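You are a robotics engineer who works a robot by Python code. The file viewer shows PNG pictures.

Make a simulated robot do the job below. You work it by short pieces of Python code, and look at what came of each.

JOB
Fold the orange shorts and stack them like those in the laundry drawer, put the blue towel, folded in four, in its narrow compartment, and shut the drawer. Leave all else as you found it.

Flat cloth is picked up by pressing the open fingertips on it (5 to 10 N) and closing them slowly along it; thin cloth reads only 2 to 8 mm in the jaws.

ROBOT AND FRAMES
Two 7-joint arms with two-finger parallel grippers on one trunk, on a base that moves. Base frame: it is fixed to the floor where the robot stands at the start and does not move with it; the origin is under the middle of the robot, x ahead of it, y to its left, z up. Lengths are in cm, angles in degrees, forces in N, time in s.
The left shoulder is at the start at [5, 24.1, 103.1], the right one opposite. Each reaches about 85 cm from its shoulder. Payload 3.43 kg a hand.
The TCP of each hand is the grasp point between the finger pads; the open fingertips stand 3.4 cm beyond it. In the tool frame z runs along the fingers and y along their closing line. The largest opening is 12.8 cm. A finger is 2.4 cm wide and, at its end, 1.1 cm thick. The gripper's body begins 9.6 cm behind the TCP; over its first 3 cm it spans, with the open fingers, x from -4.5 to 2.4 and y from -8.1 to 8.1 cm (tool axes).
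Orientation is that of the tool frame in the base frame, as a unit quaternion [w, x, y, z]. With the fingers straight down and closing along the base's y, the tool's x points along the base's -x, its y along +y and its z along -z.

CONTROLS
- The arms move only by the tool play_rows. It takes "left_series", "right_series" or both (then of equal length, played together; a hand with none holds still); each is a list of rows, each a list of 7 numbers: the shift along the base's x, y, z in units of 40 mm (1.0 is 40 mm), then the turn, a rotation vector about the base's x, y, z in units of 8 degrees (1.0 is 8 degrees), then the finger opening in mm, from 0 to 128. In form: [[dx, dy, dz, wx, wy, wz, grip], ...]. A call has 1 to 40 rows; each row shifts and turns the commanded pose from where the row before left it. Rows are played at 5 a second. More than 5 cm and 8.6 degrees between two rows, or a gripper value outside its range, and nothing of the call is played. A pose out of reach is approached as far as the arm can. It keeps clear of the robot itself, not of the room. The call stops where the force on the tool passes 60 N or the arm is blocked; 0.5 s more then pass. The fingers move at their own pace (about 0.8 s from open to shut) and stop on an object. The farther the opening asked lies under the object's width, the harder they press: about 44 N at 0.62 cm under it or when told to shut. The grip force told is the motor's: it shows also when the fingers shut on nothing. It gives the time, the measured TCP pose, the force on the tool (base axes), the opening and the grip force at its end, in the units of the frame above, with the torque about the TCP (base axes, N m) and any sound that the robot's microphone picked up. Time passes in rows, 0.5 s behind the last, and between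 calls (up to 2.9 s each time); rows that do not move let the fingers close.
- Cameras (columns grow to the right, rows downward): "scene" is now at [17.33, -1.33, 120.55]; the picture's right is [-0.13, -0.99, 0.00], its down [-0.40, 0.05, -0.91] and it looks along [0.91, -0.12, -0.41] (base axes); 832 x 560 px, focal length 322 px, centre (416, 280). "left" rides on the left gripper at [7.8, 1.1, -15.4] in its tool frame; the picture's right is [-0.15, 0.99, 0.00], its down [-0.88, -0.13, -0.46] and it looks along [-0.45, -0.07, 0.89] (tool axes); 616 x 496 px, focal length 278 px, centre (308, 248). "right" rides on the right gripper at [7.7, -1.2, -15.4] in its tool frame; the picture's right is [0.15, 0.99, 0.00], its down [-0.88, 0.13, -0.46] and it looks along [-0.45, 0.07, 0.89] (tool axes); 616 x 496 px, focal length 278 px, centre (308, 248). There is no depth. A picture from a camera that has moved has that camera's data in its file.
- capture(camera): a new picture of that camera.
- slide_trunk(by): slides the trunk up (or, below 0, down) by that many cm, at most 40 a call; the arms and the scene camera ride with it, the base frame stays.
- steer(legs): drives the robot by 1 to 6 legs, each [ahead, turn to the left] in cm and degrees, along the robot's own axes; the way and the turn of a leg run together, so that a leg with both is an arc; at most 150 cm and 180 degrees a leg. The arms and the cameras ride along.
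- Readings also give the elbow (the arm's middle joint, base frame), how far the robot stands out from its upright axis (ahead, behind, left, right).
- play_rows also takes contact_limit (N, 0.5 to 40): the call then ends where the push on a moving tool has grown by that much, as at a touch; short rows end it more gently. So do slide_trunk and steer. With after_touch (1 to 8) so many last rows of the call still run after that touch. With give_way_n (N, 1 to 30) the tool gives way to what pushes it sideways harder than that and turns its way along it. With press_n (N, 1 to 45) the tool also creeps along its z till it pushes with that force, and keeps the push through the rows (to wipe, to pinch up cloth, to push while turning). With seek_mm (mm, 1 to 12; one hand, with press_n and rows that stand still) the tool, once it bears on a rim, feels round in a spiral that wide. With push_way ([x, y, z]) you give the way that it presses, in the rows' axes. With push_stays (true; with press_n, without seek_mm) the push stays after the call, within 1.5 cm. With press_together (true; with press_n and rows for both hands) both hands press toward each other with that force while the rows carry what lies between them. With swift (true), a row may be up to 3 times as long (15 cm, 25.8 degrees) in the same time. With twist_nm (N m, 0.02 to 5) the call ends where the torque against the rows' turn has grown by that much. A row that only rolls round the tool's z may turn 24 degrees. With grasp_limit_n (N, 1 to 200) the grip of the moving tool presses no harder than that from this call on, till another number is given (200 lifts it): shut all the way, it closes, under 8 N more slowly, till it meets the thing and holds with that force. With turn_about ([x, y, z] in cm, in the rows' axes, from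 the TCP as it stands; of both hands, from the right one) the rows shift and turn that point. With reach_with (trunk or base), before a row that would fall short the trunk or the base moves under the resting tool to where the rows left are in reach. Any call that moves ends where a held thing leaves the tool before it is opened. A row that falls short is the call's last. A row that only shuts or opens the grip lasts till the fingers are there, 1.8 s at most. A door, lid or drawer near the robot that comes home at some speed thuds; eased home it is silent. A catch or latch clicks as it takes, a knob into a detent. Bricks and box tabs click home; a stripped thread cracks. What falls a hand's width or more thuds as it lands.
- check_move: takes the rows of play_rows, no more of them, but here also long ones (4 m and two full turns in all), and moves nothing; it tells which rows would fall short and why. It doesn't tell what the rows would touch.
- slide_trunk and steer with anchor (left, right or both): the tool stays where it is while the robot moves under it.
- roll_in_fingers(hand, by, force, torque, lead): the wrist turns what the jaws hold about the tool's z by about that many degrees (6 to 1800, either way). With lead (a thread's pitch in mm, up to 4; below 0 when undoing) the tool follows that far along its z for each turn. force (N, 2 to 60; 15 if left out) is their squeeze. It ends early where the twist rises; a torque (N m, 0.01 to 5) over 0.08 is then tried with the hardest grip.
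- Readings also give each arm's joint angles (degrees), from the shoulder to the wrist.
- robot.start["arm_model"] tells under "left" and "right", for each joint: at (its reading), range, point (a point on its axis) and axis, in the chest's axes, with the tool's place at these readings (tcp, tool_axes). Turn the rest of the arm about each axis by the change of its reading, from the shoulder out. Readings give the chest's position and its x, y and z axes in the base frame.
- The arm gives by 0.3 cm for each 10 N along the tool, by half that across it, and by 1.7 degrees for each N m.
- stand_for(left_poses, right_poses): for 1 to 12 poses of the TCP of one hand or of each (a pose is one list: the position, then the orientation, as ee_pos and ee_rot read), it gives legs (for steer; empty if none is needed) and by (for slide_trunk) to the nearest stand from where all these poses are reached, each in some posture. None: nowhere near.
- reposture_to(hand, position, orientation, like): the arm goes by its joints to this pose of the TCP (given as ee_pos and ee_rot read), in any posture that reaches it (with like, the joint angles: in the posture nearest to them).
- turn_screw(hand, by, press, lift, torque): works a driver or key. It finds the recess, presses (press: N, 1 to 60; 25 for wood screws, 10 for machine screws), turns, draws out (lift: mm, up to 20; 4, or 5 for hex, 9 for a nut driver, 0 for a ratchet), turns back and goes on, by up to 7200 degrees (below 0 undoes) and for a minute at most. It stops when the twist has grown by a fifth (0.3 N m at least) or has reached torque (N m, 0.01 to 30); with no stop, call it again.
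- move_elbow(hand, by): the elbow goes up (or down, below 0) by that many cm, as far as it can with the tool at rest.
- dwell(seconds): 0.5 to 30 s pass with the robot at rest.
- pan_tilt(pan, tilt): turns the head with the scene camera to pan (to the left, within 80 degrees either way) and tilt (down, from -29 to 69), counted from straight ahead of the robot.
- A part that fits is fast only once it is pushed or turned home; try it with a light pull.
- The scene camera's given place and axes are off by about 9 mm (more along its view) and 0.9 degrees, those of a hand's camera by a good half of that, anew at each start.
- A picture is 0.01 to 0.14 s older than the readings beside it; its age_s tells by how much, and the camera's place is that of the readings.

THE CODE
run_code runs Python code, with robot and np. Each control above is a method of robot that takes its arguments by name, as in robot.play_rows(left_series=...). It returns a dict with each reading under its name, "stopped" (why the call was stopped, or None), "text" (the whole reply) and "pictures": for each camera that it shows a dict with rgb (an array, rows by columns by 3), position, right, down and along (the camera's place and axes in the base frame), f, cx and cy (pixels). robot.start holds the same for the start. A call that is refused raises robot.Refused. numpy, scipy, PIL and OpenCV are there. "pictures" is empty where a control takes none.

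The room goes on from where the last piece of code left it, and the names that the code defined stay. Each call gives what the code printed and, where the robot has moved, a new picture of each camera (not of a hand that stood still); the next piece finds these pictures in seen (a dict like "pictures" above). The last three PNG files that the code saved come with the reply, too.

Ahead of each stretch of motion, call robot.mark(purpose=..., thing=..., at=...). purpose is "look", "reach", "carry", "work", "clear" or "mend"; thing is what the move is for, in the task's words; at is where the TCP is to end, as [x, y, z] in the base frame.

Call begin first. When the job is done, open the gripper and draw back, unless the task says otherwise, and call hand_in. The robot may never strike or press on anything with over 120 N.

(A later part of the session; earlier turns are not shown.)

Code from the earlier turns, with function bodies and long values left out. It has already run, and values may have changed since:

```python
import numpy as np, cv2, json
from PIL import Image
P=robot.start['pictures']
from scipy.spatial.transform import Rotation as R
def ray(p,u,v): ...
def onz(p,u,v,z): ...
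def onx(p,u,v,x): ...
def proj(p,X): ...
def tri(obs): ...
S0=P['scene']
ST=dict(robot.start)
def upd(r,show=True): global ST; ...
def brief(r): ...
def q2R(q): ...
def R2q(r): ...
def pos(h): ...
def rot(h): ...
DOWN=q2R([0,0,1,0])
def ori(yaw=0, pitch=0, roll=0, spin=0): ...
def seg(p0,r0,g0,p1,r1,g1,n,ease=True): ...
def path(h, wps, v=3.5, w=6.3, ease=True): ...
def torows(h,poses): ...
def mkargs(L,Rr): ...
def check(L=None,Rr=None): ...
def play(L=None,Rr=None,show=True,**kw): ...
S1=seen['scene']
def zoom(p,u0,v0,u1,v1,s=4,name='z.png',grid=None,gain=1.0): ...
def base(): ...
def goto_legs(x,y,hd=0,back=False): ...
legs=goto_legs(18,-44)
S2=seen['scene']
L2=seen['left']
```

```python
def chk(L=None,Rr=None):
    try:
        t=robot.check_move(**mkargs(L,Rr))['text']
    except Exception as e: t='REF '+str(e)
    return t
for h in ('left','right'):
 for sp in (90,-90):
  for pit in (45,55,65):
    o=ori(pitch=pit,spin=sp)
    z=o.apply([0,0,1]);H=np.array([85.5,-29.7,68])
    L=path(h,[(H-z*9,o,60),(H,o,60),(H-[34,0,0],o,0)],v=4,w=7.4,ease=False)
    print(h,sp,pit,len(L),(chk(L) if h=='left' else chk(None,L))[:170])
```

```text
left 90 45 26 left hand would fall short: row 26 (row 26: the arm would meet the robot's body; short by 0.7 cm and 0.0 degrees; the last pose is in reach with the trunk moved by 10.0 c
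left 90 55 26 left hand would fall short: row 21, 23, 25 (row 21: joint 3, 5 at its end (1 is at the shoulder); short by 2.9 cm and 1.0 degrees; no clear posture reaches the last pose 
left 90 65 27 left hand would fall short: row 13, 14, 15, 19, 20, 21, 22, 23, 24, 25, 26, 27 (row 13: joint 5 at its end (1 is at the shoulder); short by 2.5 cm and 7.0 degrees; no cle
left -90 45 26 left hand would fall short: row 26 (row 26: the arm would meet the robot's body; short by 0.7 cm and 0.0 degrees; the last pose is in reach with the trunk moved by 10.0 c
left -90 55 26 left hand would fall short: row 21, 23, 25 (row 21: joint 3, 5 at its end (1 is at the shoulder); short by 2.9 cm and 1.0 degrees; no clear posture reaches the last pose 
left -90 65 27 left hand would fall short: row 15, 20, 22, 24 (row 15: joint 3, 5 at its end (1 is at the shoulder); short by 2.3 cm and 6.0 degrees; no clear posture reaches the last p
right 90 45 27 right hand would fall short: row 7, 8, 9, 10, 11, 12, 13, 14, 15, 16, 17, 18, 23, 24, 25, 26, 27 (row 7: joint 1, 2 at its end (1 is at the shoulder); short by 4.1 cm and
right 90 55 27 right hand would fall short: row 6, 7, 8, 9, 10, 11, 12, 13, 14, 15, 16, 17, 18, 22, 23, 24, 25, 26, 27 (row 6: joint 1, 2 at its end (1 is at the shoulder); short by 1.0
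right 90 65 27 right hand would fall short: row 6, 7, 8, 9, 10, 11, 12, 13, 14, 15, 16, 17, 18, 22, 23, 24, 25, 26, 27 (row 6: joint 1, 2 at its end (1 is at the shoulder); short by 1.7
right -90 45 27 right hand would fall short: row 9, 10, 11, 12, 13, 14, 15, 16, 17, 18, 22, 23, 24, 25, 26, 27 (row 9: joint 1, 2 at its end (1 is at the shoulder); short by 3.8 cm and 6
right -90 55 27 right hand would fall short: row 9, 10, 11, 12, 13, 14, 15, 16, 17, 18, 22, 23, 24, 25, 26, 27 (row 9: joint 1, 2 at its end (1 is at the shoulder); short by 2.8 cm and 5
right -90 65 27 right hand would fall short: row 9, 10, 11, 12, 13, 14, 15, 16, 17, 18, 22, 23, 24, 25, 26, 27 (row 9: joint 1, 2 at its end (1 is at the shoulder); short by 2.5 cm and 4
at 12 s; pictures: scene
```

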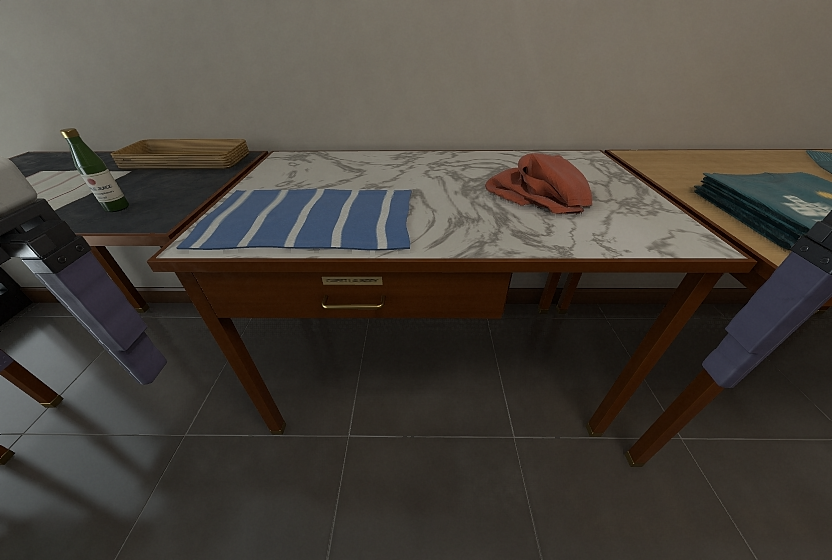

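```python
oH=ori(pitch=50,spin=90);zH=oH.apply([0,0,1]);H=np.array([85.5,-29.7,68])
L=path('left',[(H-zH*9,oH,45),(H,oH,45),(H-[32,0,0],oH,0)],v=4,w=7.4,ease=False);print(chk(L))
robot.mark(purpose='reach',thing='laundry drawer handle',at=list(H-zH*9))
r=play(path('left',[(H-zH*9,oH,45)]))
```

```text
left hand would fall short: row 24 (row 24: joint 3, 5 at its end (1 is at the shoulder); short by 2.0 cm and 1.0 degrees; another posture of the arm reaches the last pose; with reach_with the robot looks for a place from which the rows are in reach)
t 15.6 stopped None base [18.52, -43.54, -0.2] trunk [-20.3, 19.8]
   left [78.63, -29.71, 73.81] [-0.299, 0.643, -0.639, 0.299] F [-2.2, -1.3, 2.7] op 4.5 gf 0.1 J [80.9, 34.5, -104.9, 102.8, -155.6, 64.8, 2.6]
   right [50.09, -75.49, 97.97] [0.001, 0.003, 1.0, 0.0] F [1.1, -0.1, -0.8] op 12.8 gf 0.1 J [-11.3, 116.1, 37.3, 120.9, -55.4, 95.9, -136.0]
   extra: ["left joints allow a turn about the tool's z of: [210.0, -190.0]"]
at 16 s; pictures: scene, left
```

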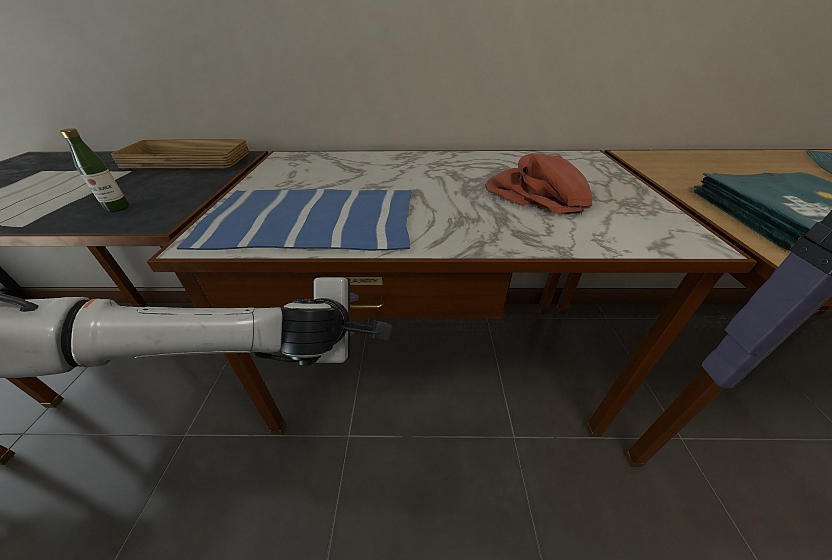

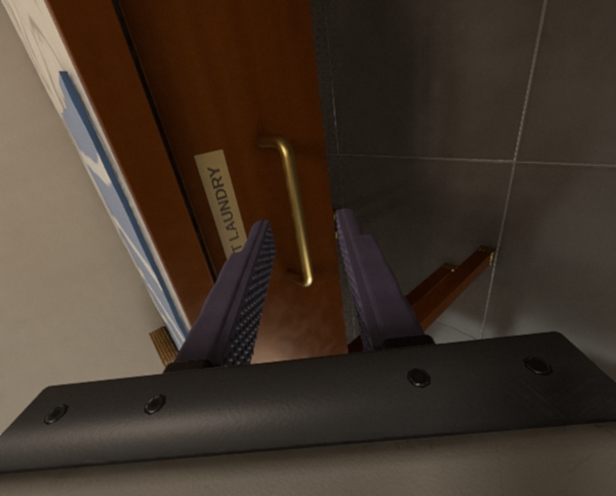

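```python
L3=seen['left']
print('bar r',tri([(S2,381,306),(L2,232,345),(L3,284,145)]),tri([(L2,232,345),(L3,284,145)]),tri([(S2,381,306),(L3,284,145)]))
print('bar l',tri([(S2,324,306),(L2,290,338),(L3,308,281)]),tri([(L2,290,338),(L3,308,281)]),tri([(S2,324,306),(L3,308,281)]))
print('foot r',tri([(S2,383,296),(L3,261,142)]),tri([(L2,235,355),(L3,261,142)]))
print('label',tri([(S2,381.5,276.5),(L3,194,155)]),tri([(S2,382,284.5),(L3,222,149)]))
```

```text
bar r (array([ 85.05, -35.46,  69.34]), [[-2.9, -3.8], [-0.8, -1.9], [4.5, -7.6]]) (array([ 84.88, -35.04,  70.04]), [[0.1, -0.2], [-0.5, -0.2]]) (array([ 79.24, -36.33,  73.89]), [[-2.8, 0.1], [-2.0, -10.9]])
bar l (array([ 84.59, -23.02,  69.7 ]), [[-4.2, -3.3], [-2.4, -1.8], [2.8, -5.6]]) (array([ 84.73, -22.51,  70.08]), [[0.0, -0.2], [-0.4, -0.1]]) (array([ 81.11, -25.24,  72.35]), [[0.4, -0.8], [2.1, 0.7]])
foot r (array([ 83.29, -36.33,  72.83]), [[-2.8, -0.1], [-1.4, -9.3]]) (array([ 87.93, -35.26,  70.1 ]), [[-0.1, 0.2], [0.7, 0.2]])
label (array([ 84.58, -36.26,  76.94]), [[-2.5, -0.0], [-2.3, -8.7]]) (array([ 84.05, -36.29,  75.28]), [[-2.5, -0.1], [-1.8, -8.5]])
at 16 s; pictures: none, as the robot has not moved
```

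```python
def tips(p0,r0,op):
    pts=[]
    for sy in (-1,1):
        for x in (-1.2,1.2):
            for dy in (0,1.1):
                pts.append(np.array(p0)+r0.apply([x,sy*(op/2+dy),3.4]))
    return np.array(pts)
def overlay(p,pts,box,s,name,gain=1.5):
    u0,v0,u1,v1=box
    zoom(p,u0,v0,u1,v1,s,name=name,grid=10,gain=gain)
    im=np.array(Image.open(name))
    for u,v in proj(p,pts):
        cv2.circle(im,(int((u-u0+.5)*s),int((v-v0+.5)*s)),3,(0,255,0),-1)
    Image.fromarray(im).save(name)
overlay(L3,tips(pos('left'),rot('left'),4.5),(230,190,380,270),9,'a.png')
overlay(P['right'],tips(robot.start['right_ee_pos'],q2R(robot.start['right_ee_rot']),12.8),(170,170,430,280),6,'b.png')
pts=np.vstack([tips(robot.start[h+'_ee_pos'],q2R(robot.start[h+'_ee_rot']),12.8) for h in ('left','right')])
overlay(S0,pts,(130,390,770,540),3,'c.png',2)
```

```text
at 16 s; pictures: a.png, b.png, c.png
```

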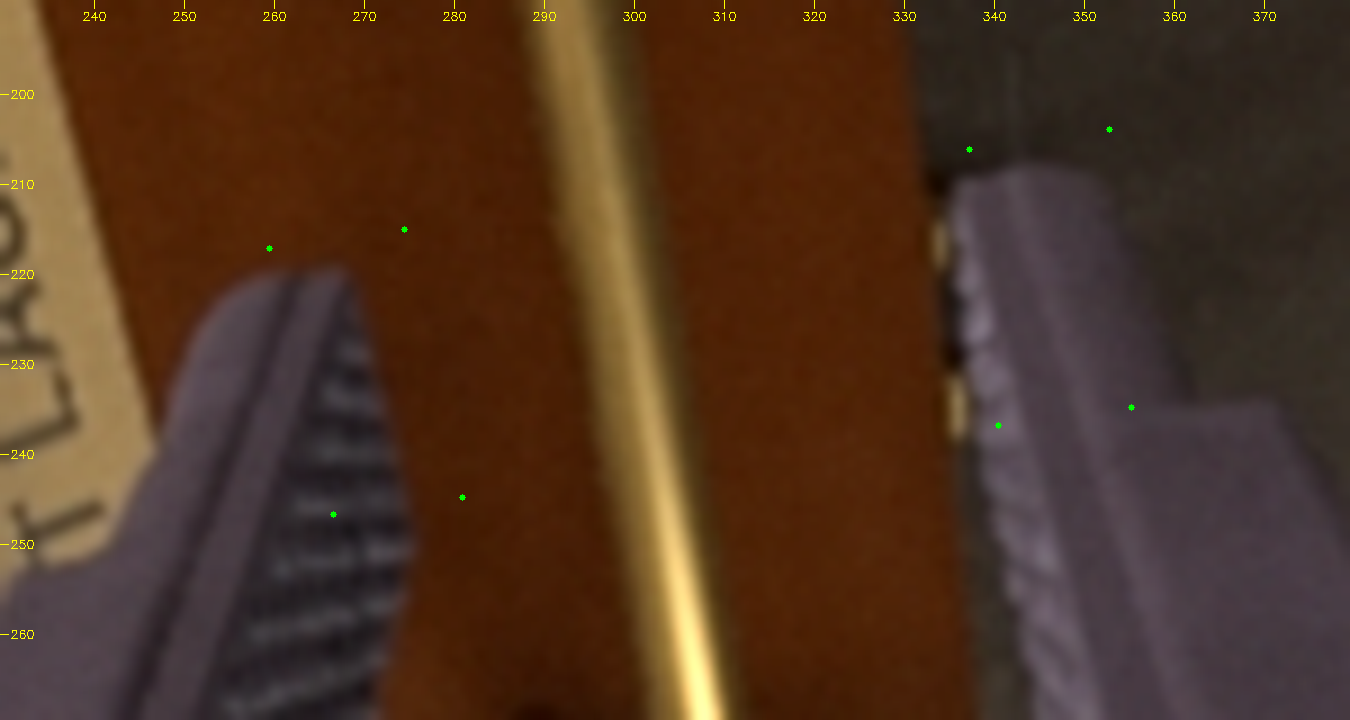

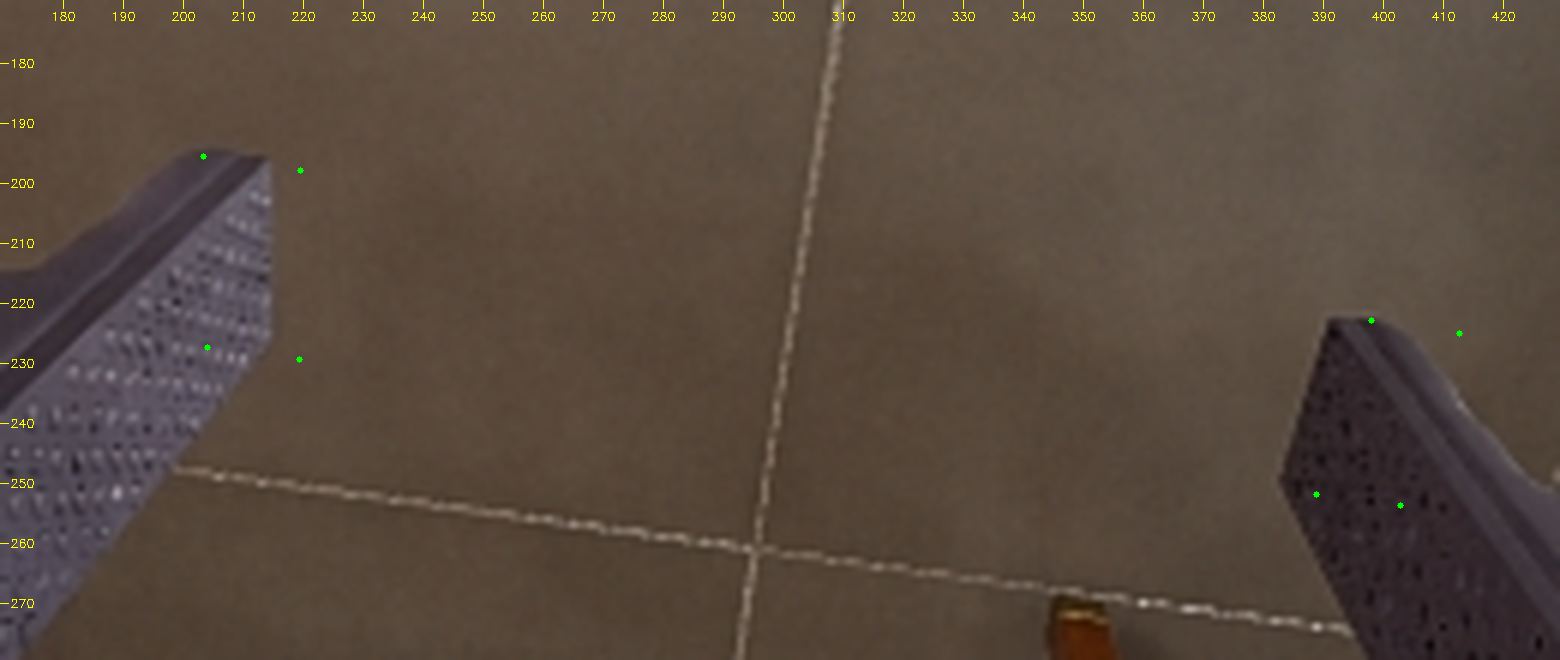

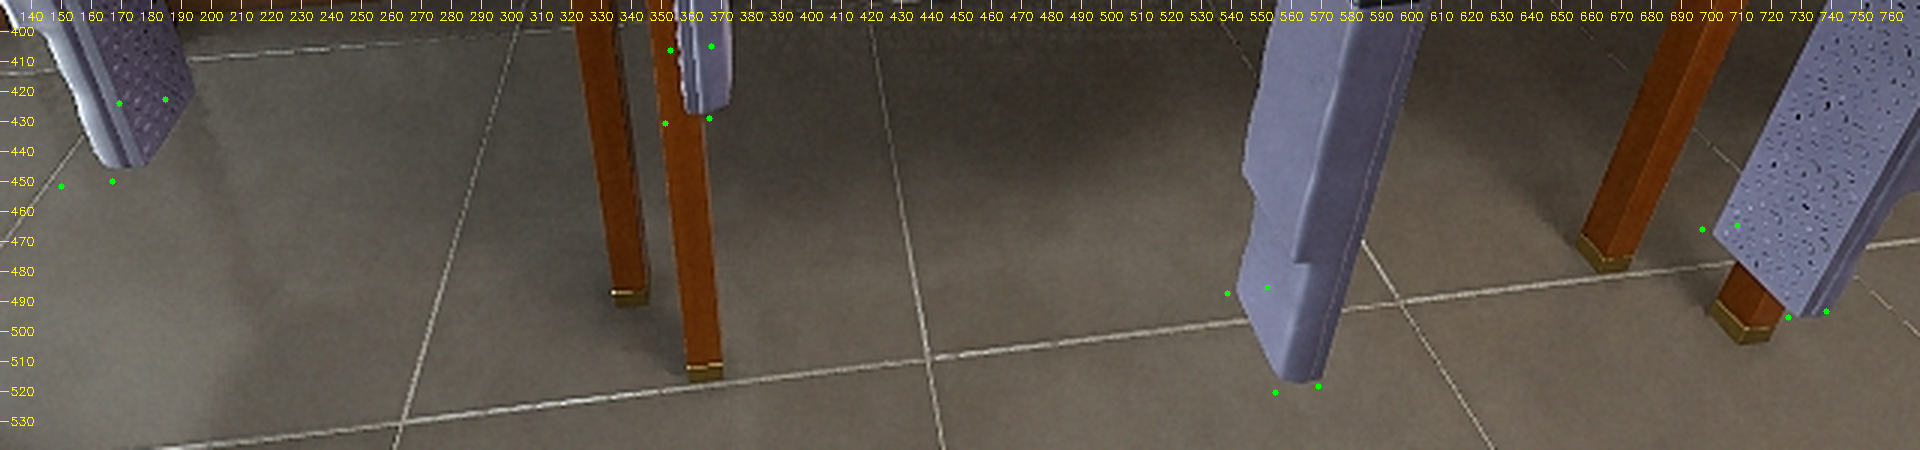

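```python
H=np.array([84.8,-29.2,69.9]);G=H-zH*1.7
robot.mark(purpose='reach',thing='laundry drawer handle',at=list(G))
r=play(path('left',[(G-zH*3,oH,36,2),(G,oH,34,2)],ease=False),contact_limit=10)
L4=robot.capture(camera='left')['pictures']['left']
zoom(L4,180,100,440,330,4,name='a.png',gain=1.5)
```

```text
t 18.2 stopped None base [18.52, -43.54, -0.2] trunk [-20.3, 19.8]
   left [83.47, -29.12, 70.97] [0.297, -0.64, 0.642, -0.299] F [-1.8, -1.3, 0.6] op 3.3 gf 0.0 J [78.3, 30.5, -104.7, 88.7, -155.1, 55.3, -1.2]
   right [50.1, -75.49, 97.97] [0.001, 0.003, 1.0, 0.0] F [1.0, -0.2, -0.9] op 12.8 gf 0.0 J [-11.3, 116.1, 37.3, 120.9, -55.4, 95.9, -136.0]
   extra: ["left joints allow a turn about the tool's z of: [200.0, -190.0]"]
at 18 s; pictures: scene, left, a.png
```

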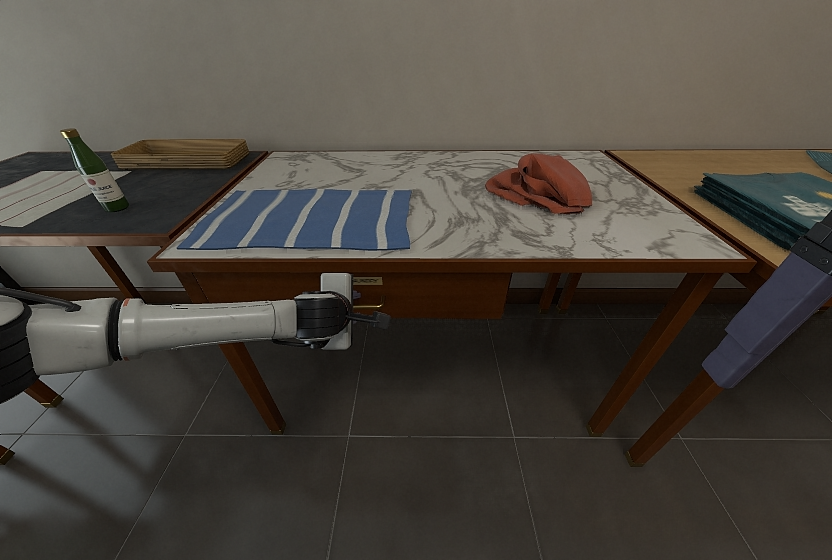

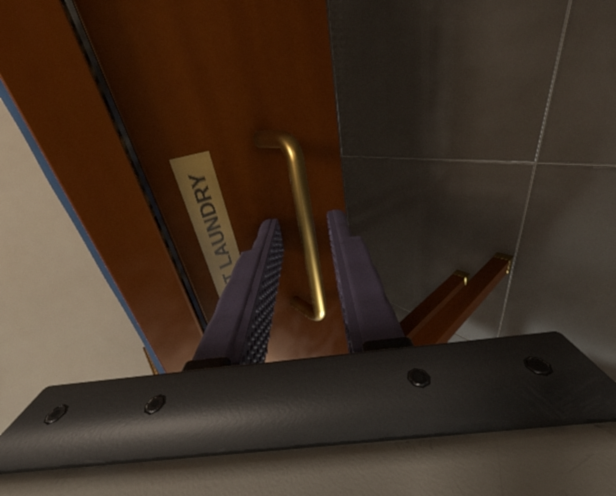

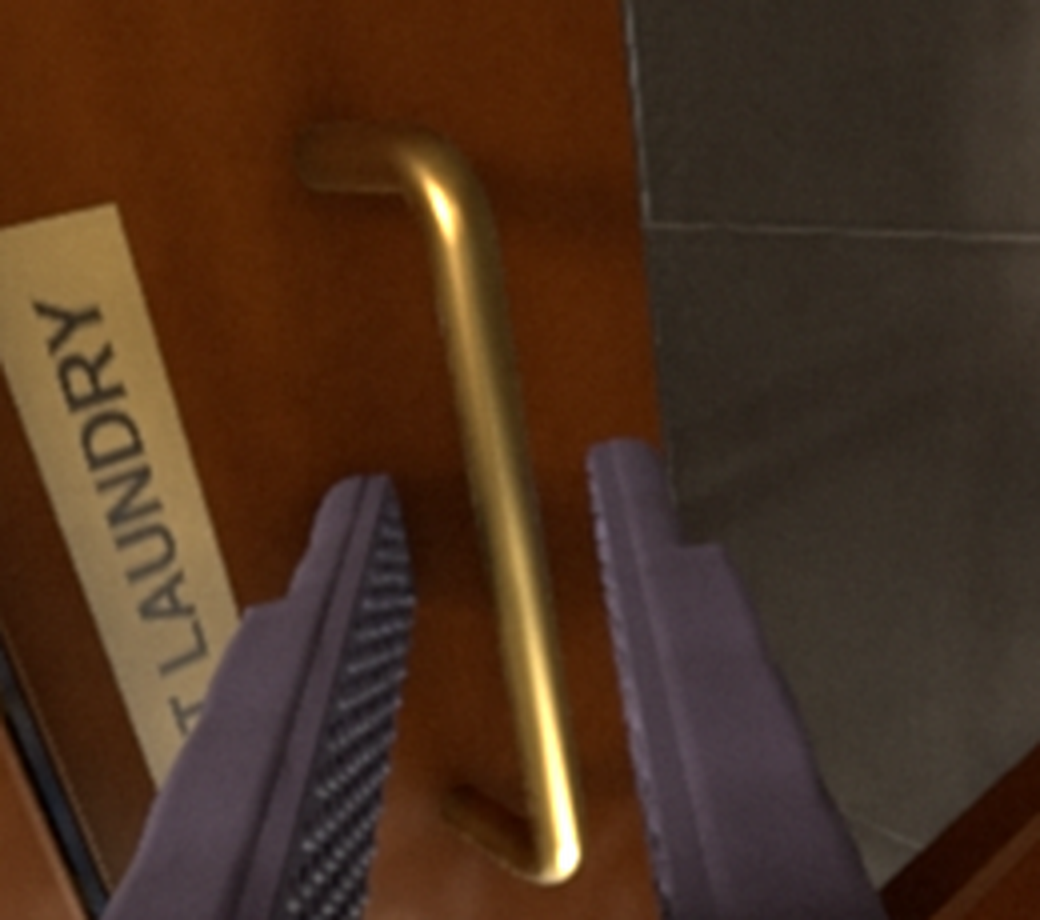

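```python
print(tri([(L3,284,145),(L4,287,141)]),tri([(L3,308,281),(L4,320,316)]))
robot.mark(purpose='work',thing='laundry drawer',at=list(G-[30,0,0]))
r=play(path('left',[(None,None,0,1)]))
r=play(path('left',[(pos('left')-[20,0,0],None,0,12)]),give_way_n=10)
```

```text
(array([ 82.12, -35.48,  72.03]), [[-1.8, -1.0], [2.6, 1.4]]) (array([ 83.72, -23.31,  70.76]), [[-0.2, 0.0], [0.2, -0.1]])
t 19.0 stopped None base [18.52, -43.54, -0.2] trunk [-20.3, 19.8]
   left [83.34, -29.13, 70.83] [0.297, -0.64, 0.644, -0.297] F [-3.6, -2.2, 0.8] op 0.96 gf 44.0 J [78.3, 30.5, -104.8, 88.8, -155.0, 55.4, -1.3]
   right [50.1, -75.48, 97.97] [0.001, 0.003, 1.0, 0.0] F [1.1, -0.2, -0.8] op 12.8 gf 0.1 J [-11.3, 116.1, 37.3, 120.9, -55.4, 95.9, -136.0]
   extra: ["left joints allow a turn about the tool's z of: [200.0, -190.0]"]
t 21.9 stopped None base [18.52, -43.53, -0.2] trunk [-20.3, 19.8]
   left [64.15, -29.05, 70.82] [0.302, -0.636, 0.642, -0.304] F [12.3, -0.5, 0.3] op 0.96 gf 43.9 J [96.7, 27.0, -138.3, 128.7, -165.7, 78.6, 40.2]
   right [50.18, -75.48, 97.94] [0.0, 0.003, 1.0, 0.0] F [0.7, 0.1, -0.4] op 12.8 gf 0.0 J [-11.3, 116.1, 37.3, 120.9, -55.4, 95.9, -136.0]
   extra: ["left joints allow a turn about the tool's z of: [220.0, -130.0]"]
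at 22 s; pictures: scene, left
```

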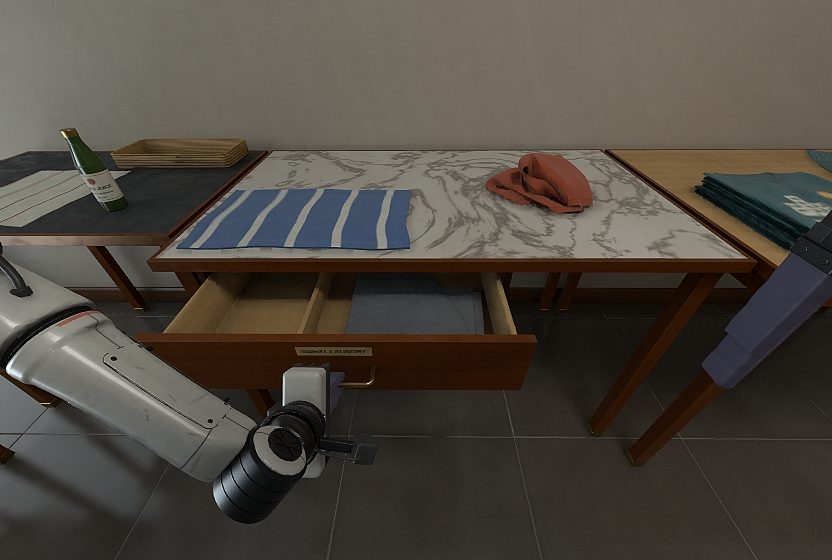

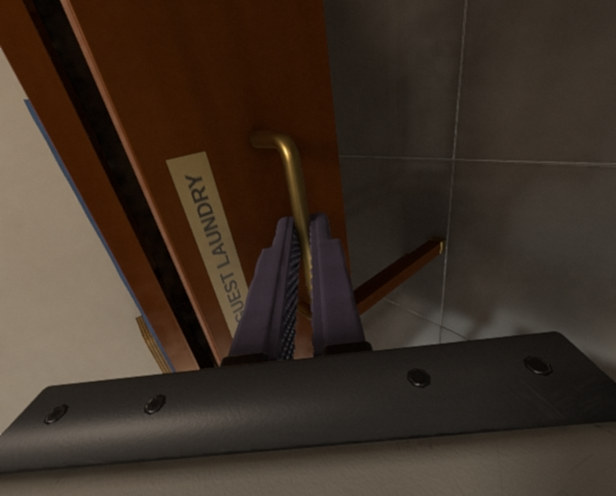

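```python
S3=seen['scene']
zoom(S3,290,260,540,350,6,grid=10,gain=2.5,name='a.png')
for d in (6,10,14,18):
    print(d,chk(path('left',[(pos('left')-[d,0,0],None,0,d)],ease=False)))
```

```text
6 every row is in reach
10 every row is in reach
14 left hand would fall short: row 11, 12, 13, 14 (row 11: the arm would meet the robot's body; short by 1.0 cm and 0.0 degrees; no clear posture reaches the last pose from here; it does with the base -10.0 cm ahead and 0.0 to the left; it does with the tool turned by [-14.0, -21.0, -16.0] degrees about the base axes; with reach_with the robot looks for a place from which the rows are in reach)
18 left hand would fall short: row 11, 12, 13, 14, 15, 16, 17, 18 (row 11: the arm would meet the robot's body; short by 1.0 cm and 0.0 degrees; no clear posture reaches the last pose from here; it does with the base -10.0 cm ahead and 0.0 to the left; with reach_with the robot looks for a place from which the rows are in reach)
at 22 s; pictures: scene, a.png
```

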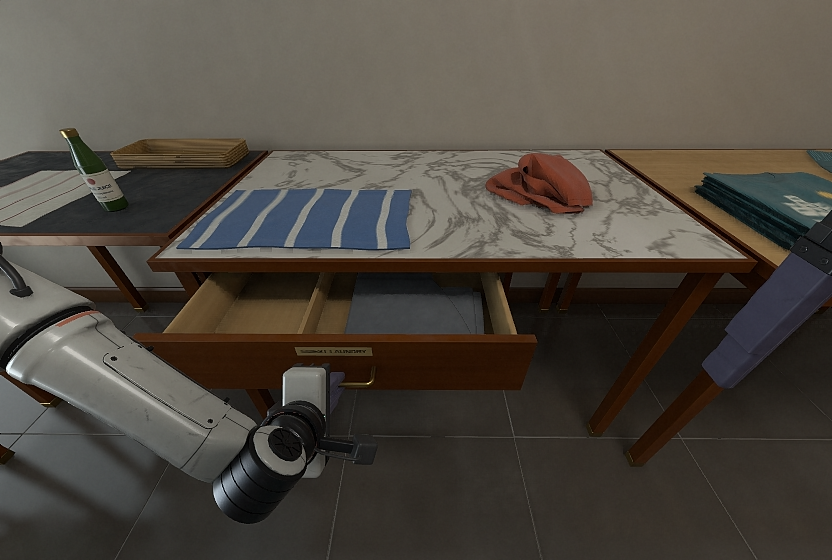

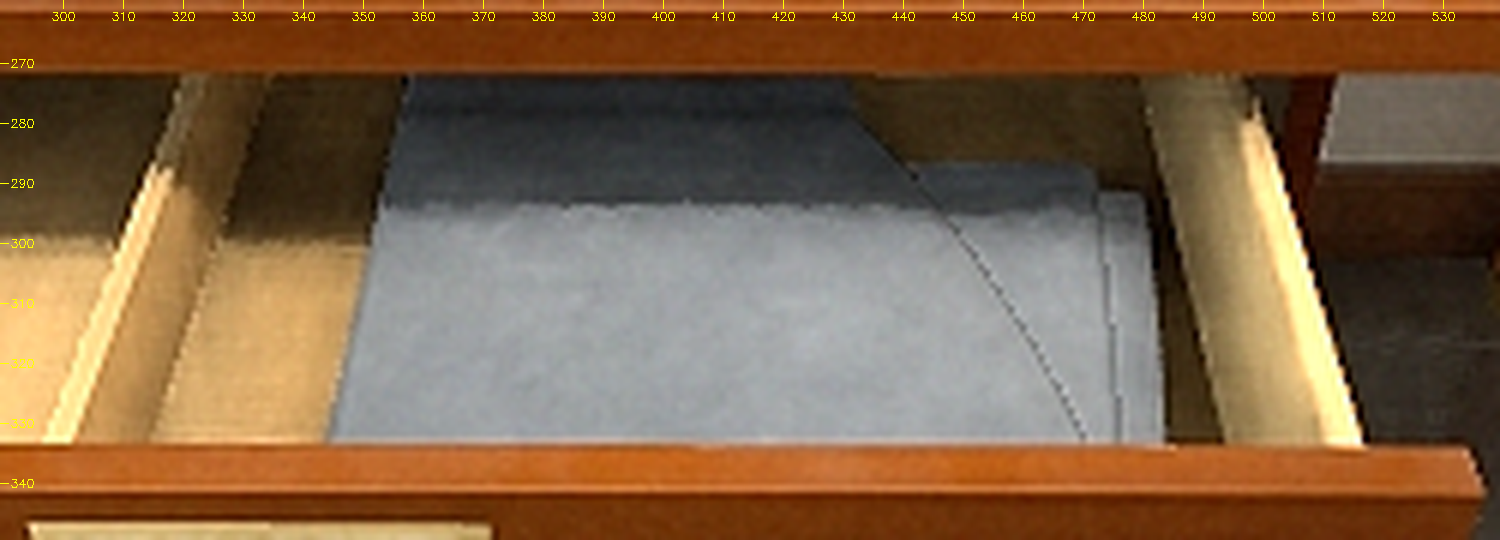

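```python
r=play(path('left',[(pos('left')-[10,0,0],None,0,10)],ease=False),contact_limit=20)
S4=robot.capture(camera='scene')['pictures']['scene']
zoom(S4,100,255,570,420,4,grid=20,gain=2.2,name='a.png')
```

```text
t 26.4 stopped None base [18.52, -43.53, -0.2] trunk [-20.3, 19.8]
   left [54.11, -29.04, 70.83] [0.304, -0.637, 0.641, -0.3] F [11.0, 4.2, -1.3] op 0.96 gf 44.3 J [96.0, 11.9, -147.4, 142.5, -164.4, 97.9, 60.5]
   right [50.17, -75.46, 97.93] [0.0, 0.003, 1.0, 0.0] F [1.0, 0.0, -1.1] op 12.8 gf 0.0 J [-11.2, 116.2, 37.5, 120.7, -55.2, 96.0, -136.1]
   extra: ["left joints allow a turn about the tool's z of: [230.0, -110.0]"]
at 26 s; pictures: scene, left, a.png
```

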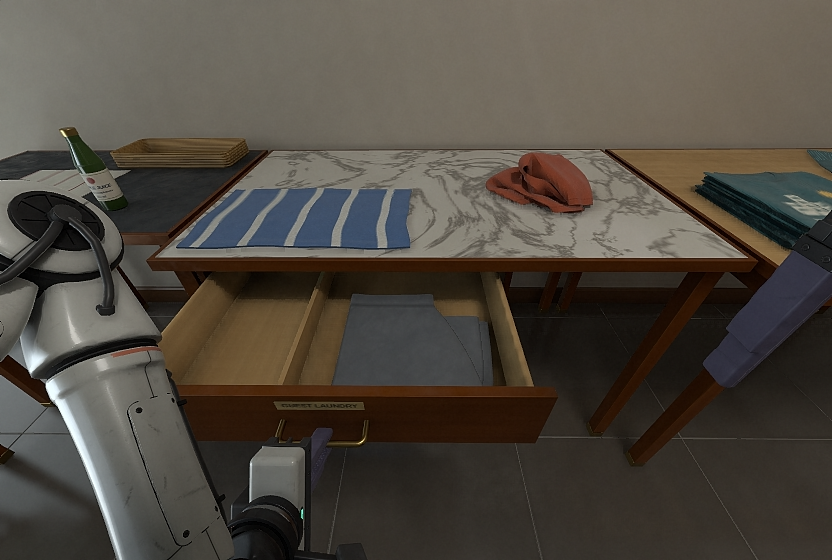

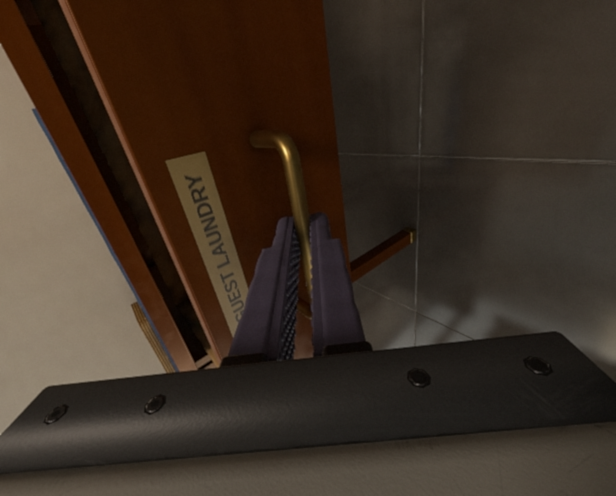

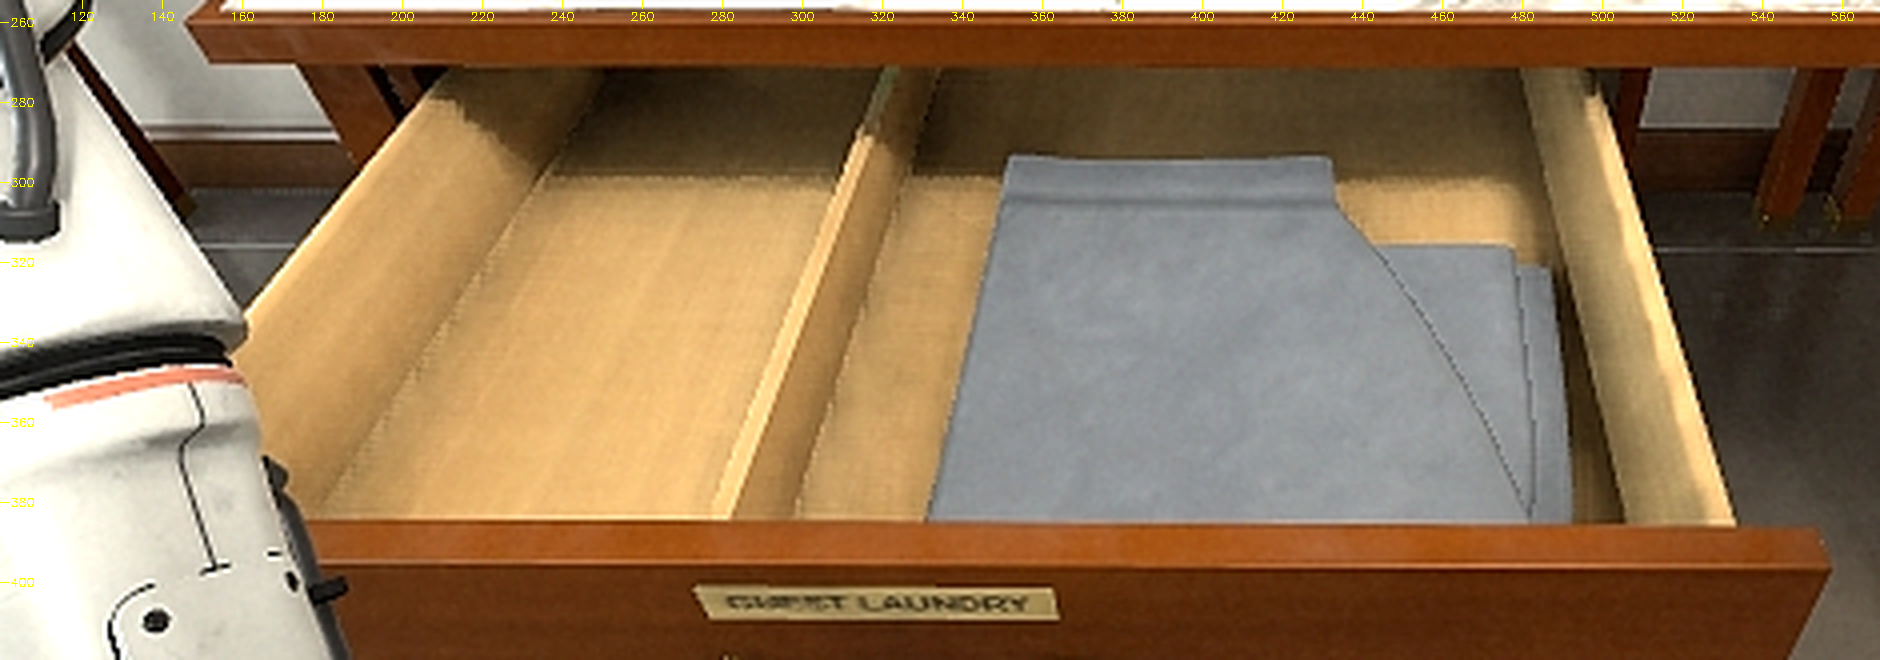

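```python
Rr=path('right',[([74,-50,93],DOWN,128)]);print(chk(None,Rr))
robot.mark(purpose='look',thing='folded shorts in the laundry drawer',at=[74,-50,93])
r=play(None,Rr)
R5=robot.capture(camera='right')['pictures']['right']
Image.fromarray(np.clip(R5['rgb'][::-1,::-1]*1.6,0,255).astype(np.uint8)).resize((1540,1240),Image.LANCZOS).save('a.png')
```

```text
right hand would fall short: row 7, 8, 9, 10, 11 (row 7: joint 1, 2 at its end (1 is at the shoulder); short by 0.8 cm and 0.0 degrees; another posture of the arm reaches the last pose; with reach_with the robot looks for a place from which the rows are in reach)
t 29.2 stopped None base [18.53, -43.54, -0.2] trunk [-20.3, 19.8]
   left [54.09, -29.05, 70.84] [0.306, -0.638, 0.64, -0.299] F [10.9, 3.9, -0.5] op 0.96 gf 44.4 J [95.7, 11.7, -147.2, 142.2, -164.0, 98.1, 60.5]
   right [65.52, -59.02, 94.75] [0.002, -0.002, 1.0, 0.001] F [1.8, 0.4, -0.8] op 12.8 gf 0.2 J [-66.4, 146.4, 84.8, 90.9, -70.3, 97.3, -122.7]
   extra: ['right hand out of reach, approached as far as the arm can: row 7 (row 7: joint 1, 2 at its end (1 is at the shoulder); short by 0.8 cm and 0.0 degrees)', "right joints allow a turn about the tool's z of: [290.0, -50.0]"]
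at 29 s; pictures: scene, right, a.png
```

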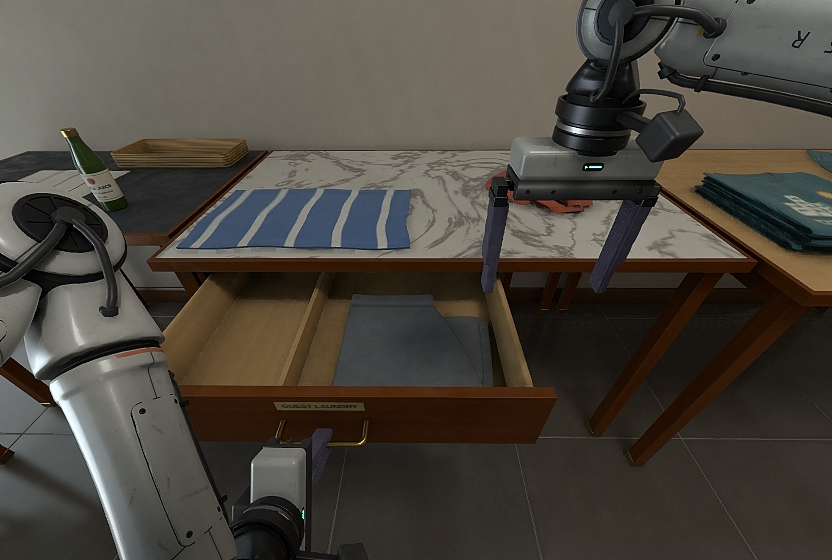

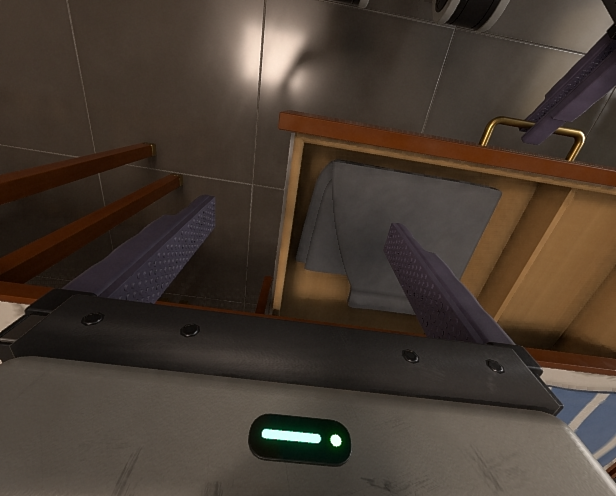

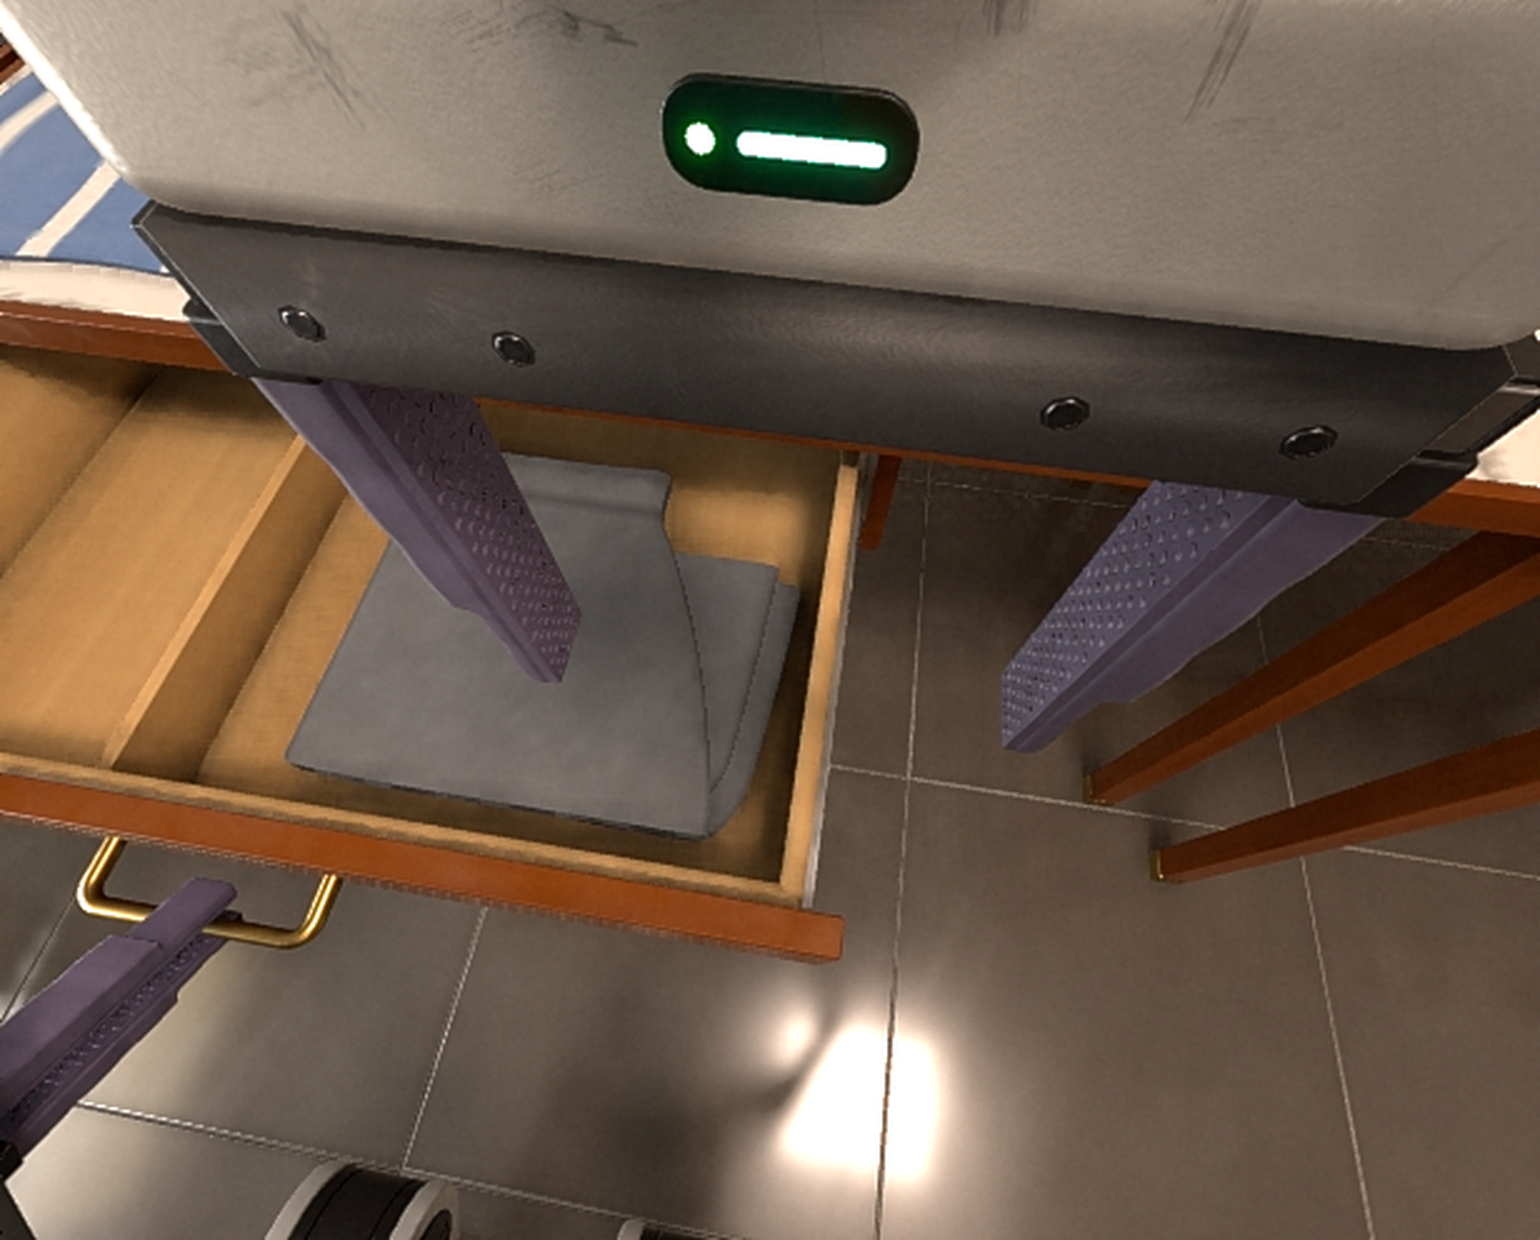

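```python
from scipy.optimize import least_squares
S5=seen['scene'];pR5=(pos('right'),rot('right'));pL5=(pos('left'),rot('left'))
L5=robot.capture(camera='left')['pictures']['left']
CAL={c:np.zeros(6) for c in ('scene','left','right')}
def corr(p,c,x=None):
    x=CAL[c] if x is None else x
    M=np.array([p['right'],p['down'],p['along']],float).T
    U,_,Vt=np.linalg.svd(M);M=U@Vt
    M2=M@R.from_rotvec(np.radians(x[3:])).as_matrix()
    q=dict(p);q['position']=np.array(p['position'])+M@x[:3];q['right'],q['down'],q['along']=M2.T
    q['cx']=p['cx']-.5;q['cy']=p['cy']-.5
    return q
fl=lambda X,Y:(616-X/2.5-.5,496-Y/2.5-.5)
z4=lambda X,Y:(100+X/4-.5,255+Y/4-.5)
s,l,rr='scene','left','right'
TR=[] # (list of (cam,pic,u,v), fixed dict)
def add(obs,z=None,X=None,sig=1.0): TR.append(dict(obs=obs,z=z,X=X,sig=sig))
add([(s,S4,*z4(1831,570)),(rr,R5,*fl(840,957))])
add([(s,S4,*z4(1815,531)),(rr,R5,*fl(843,917))])
add([(s,S4,*z4(1330,158)),(rr,R5,*fl(668,471))])
add([(s,S4,*z4(1513,248)),(rr,R5,*fl(778,567))])
add([(s,S4,*z4(1550,267)),(rr,R5,*fl(798,588))])
add([(s,S1,597,490),(s,S2,514,437),(rr,R5,*fl(909,777))],z=0)
add([(s,S1,439,509),(s,S2,349,436),(l,L2,313,226),(rr,P['right'],295.5,261),(l,P['left'],273,252.5)],z=0)
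add([(s,S1,264,530),(s,S2,184,435),(l,L3,514,162),(l,L4,534,162)],z=0,sig=3) if False else None
add([(s,S2,381,306),(l,L2,232,345),(l,L3,284,145),(l,L4,287,141)],sig=2)
add([(s,S2,324,306),(l,L2,290,338),(l,L3,308,281),(l,L4,320,316)],sig=2)
add([(s,S2,381.5,276.5),(l,L3,194,155),(l,L4,169,159)])
add([(s,S2,382,284.5),(l,L3,222,149),(l,L4,209,151)])
add([(s,S4,*z4(1053,590)),(l,L5,165.5,159.5)])
add([(s,S4,*z4(1060,620)),(l,L5,205,151.5)])
add([(s,S1,329,322),(s,S2,147,261)]);add([(s,S1,349,242),(s,S2,269,151)])
add([(s,S1,529.5,302),(s,S2,409.5,249)]);add([(s,S1,345.5,313),(s,S2,176.5,248)])
def tp(h,st,x,sy,op,dy=0): return np.array(st[0])+st[1].apply([x,sy*(op/2+dy),3.4])
st0={h:(robot.start[h+'_ee_pos'],q2R(robot.start[h+'_ee_rot'])) for h in (l,rr)}
w=1.1
add([(rr,P['right'],214.5,196)],X=tp(rr,st0[rr],w,-1,12.8),sig=1.5)
add([(rr,P['right'],214.8,225.5)],X=tp(rr,st0[rr],-w,-1,12.8),sig=1.5)
add([(rr,P['right'],391,222.5)],X=tp(rr,st0[rr],w,1,12.8),sig=1.5)
add([(rr,P['right'],383,249.5)],X=tp(rr,st0[rr],-w,1,12.8),sig=1.5)
st3=([78.63,-29.71,73.81],q2R([-0.299,0.643,-0.639,0.299]))
add([(l,L3,268.5,219)],X=tp(l,st3,w,-1,4.5),sig=2)
add([(l,L3,275.5,249)],X=tp(l,st3,-w,-1,4.5),sig=2)
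add([(l,L3,335.5,209.5)],X=tp(l,st3,w,1,4.5),sig=2)
add([(s,S0,177,445)],X=tp(l,st0[l],w,1,12.8),sig=2)
add([(s,S0,194,421)],X=tp(l,st0[l],-w,1,12.8),sig=2)
add([(s,S0,728,495)],X=tp(rr,st0[rr],w,-1,12.8),sig=2)
add([(s,S0,701,468)],X=tp(rr,st0[rr],-w,-1,12.8),sig=2)
add([(s,S0,571,515)],X=tp(rr,st0[rr],w,1,12.8),sig=2)
add([(l,P['left'],209,228)],X=tp(l,st0[l],w,-1,12.8),sig=2)
add([(l,P['left'],220,258)],X=tp(l,st0[l],-w,-1,12.8),sig=2)
add([(l,P['left'],400,202)],X=tp(l,st0[l],w,1,12.8),sig=2)
def BA(verbose=True):
    free=[t for t in TR if t['X'] is None]
    X0=[tri([(corr(p,c),u,v) for c,p,u,v in t['obs']])[0] if t['z'] is None else onz(corr(t['obs'][0][1],t['obs'][0][0]),*t['obs'][0][2:],t['z']) for t in free]
    cams=list(CAL)
    def res(x,det=False):
        cal={c:x[6*i:6*i+6] for i,c in enumerate(cams)};out=[];k=0;cache={};D=[]
        for t in TR:
            if t['X'] is None:
                X=x[18+3*k:21+3*k];k+=1
                if t['z'] is not None: out.append((X[2]-t['z'])/0.2)
            else: X=t['X']
            e=[]
            for c,p,u,v in t['obs']:
                if id(p) not in cache: cache[id(p)]=corr(p,c,cal[c])
                d=proj(cache[id(p)],X)-[u,v];out+=list(d/t['sig']);e.append(np.round(d,1).tolist())
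            D.append((np.round(X,1),e))
        for c in cams:
            k_=1 if c=='scene' else .6
            out+=list(cal[c][:3]/(0.6*k_))+list(cal[c][3:]/(0.7*k_))
        return D if det else np.array(out)
    sol=least_squares(res,np.concatenate([CAL[c] for c in cams]+X0),loss='soft_l1',f_scale=1.5)
    for i,c in enumerate(cams): CAL[c]=sol.x[6*i:6*i+6]
    if verbose:
        for d in res(sol.x,True): print(d)
    print(CAL)
BA()
```

```text
(array([ 59. , -62.8,  76.3]), [[-0.2, -0.1], [-0.1, -0.1]])
(array([ 60.7, -62.8,  76.1]), [[-0.4, -0.1], [-0.2, -0.2]])
(array([ 91.7, -46.5,  66.8]), [[-0.1, -0.1], [-0.0, -0.1]])
(array([ 84.4, -56.3,  66.5]), [[-0.1, -0.1], [-0.1, -0.1]])
(array([ 82.7, -58. ,  66.8]), [[-0.1, -0.1], [-0.1, -0.1]])
(array([ 89.2, -77.3,  -0. ]), [[0.3, 0.0], [-0.2, -0.4], [0.2, -0.2]])
(array([ 89.4, -17.1,  -0. ]), [[0.4, 0.2], [-0.6, -0.2], [-0.1, -0.5], [-0.1, 0.4], [-0.1, 0.5]])
(array([ 85.2, -35. ,  69.4]), [[-0.1, -0.8], [-0.5, 1.2], [-1.4, -1.9], [1.7, 1.4]])
(array([ 85. , -22.5,  69.5]), [[-0.4, 0.1], [-0.5, 0.9], [0.2, 0.7], [0.1, -0.5]])
(array([ 88. , -35.3,  75.2]), [[-0.2, 0.1], [-0.2, -0.0], [0.1, -0.0]])
(array([ 88.1, -35.3,  73. ]), [[-0.1, -0.1], [0.3, 0.1], [-0.2, -0.1]])
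(array([ 58.9, -35.3,  75.2]), [[0.0, 0.0], [0.0, 0.0]])
(array([ 59. , -35.2,  73. ]), [[-0.4, -0.0], [-0.0, -0.1]])
(array([87.4, 12.3, 80.3]), [[0.1, 0.5], [-0.1, -0.4]])
(array([158.1,  12.8,  80.4]), [[0.0, 0.1], [-0.0, -0.1]])
(array([ 92.1, -41.4,  79.8]), [[0.2, 0.9], [-0.1, -0.6]])
(array([91.7,  8.7, 80.4]), [[-0.1, -0.3], [0.0, 0.3]])
(array([ 30.1, -26.8,  95.5]), [[0.3, 1.0]])
(array([ 32.3, -26.8,  95.5]), [[-0.1, 0.3]])
(array([ 30.1, -14. ,  95.5]), [[0.5, 0.1]])
(array([ 32.3, -14. ,  95.5]), [[0.4, -0.5]])
(array([ 82.7, -30.8,  73.4]), [[0.9, 0.9]])
(array([ 82.7, -28.6,  73.3]), [[0.4, -0.8]])
(array([ 79.8, -30.8,  69.9]), [[-0.4, 1.0]])
(array([ 35.4,  14.1, 100.4]), [[1.8, 0.1]])
(array([ 37.6,  14.1, 100.4]), [[0.4, 0.4]])
(array([ 30.1, -26.8,  95.5]), [[0.5, -0.1]])
(array([ 32.3, -26.8,  95.5]), [[0.9, 0.4]])
(array([ 30.1, -14. ,  95.5]), [[-0.4, 1.0]])
(array([ 35.4,   1.3, 100.4]), [[1.6, 0.3]])
(array([ 37.6,   1.3, 100.4]), [[-0.2, -2.2]])
(array([ 35.4,  14.1, 100.4]), [[-2.6, -0.0]])
{'scene': array([ 0.17,  0.31, -0.67,  1.07, -0.99,  0.16]), 'left': array([ 0.28, -0.43,  0.96, -0.15, -0.22,  0.09]), 'right': array([ 0.37,  0.17, -0.17,  0.12, -0.01, -0.22])}
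at 29 s; pictures: none, as the robot has not moved
```

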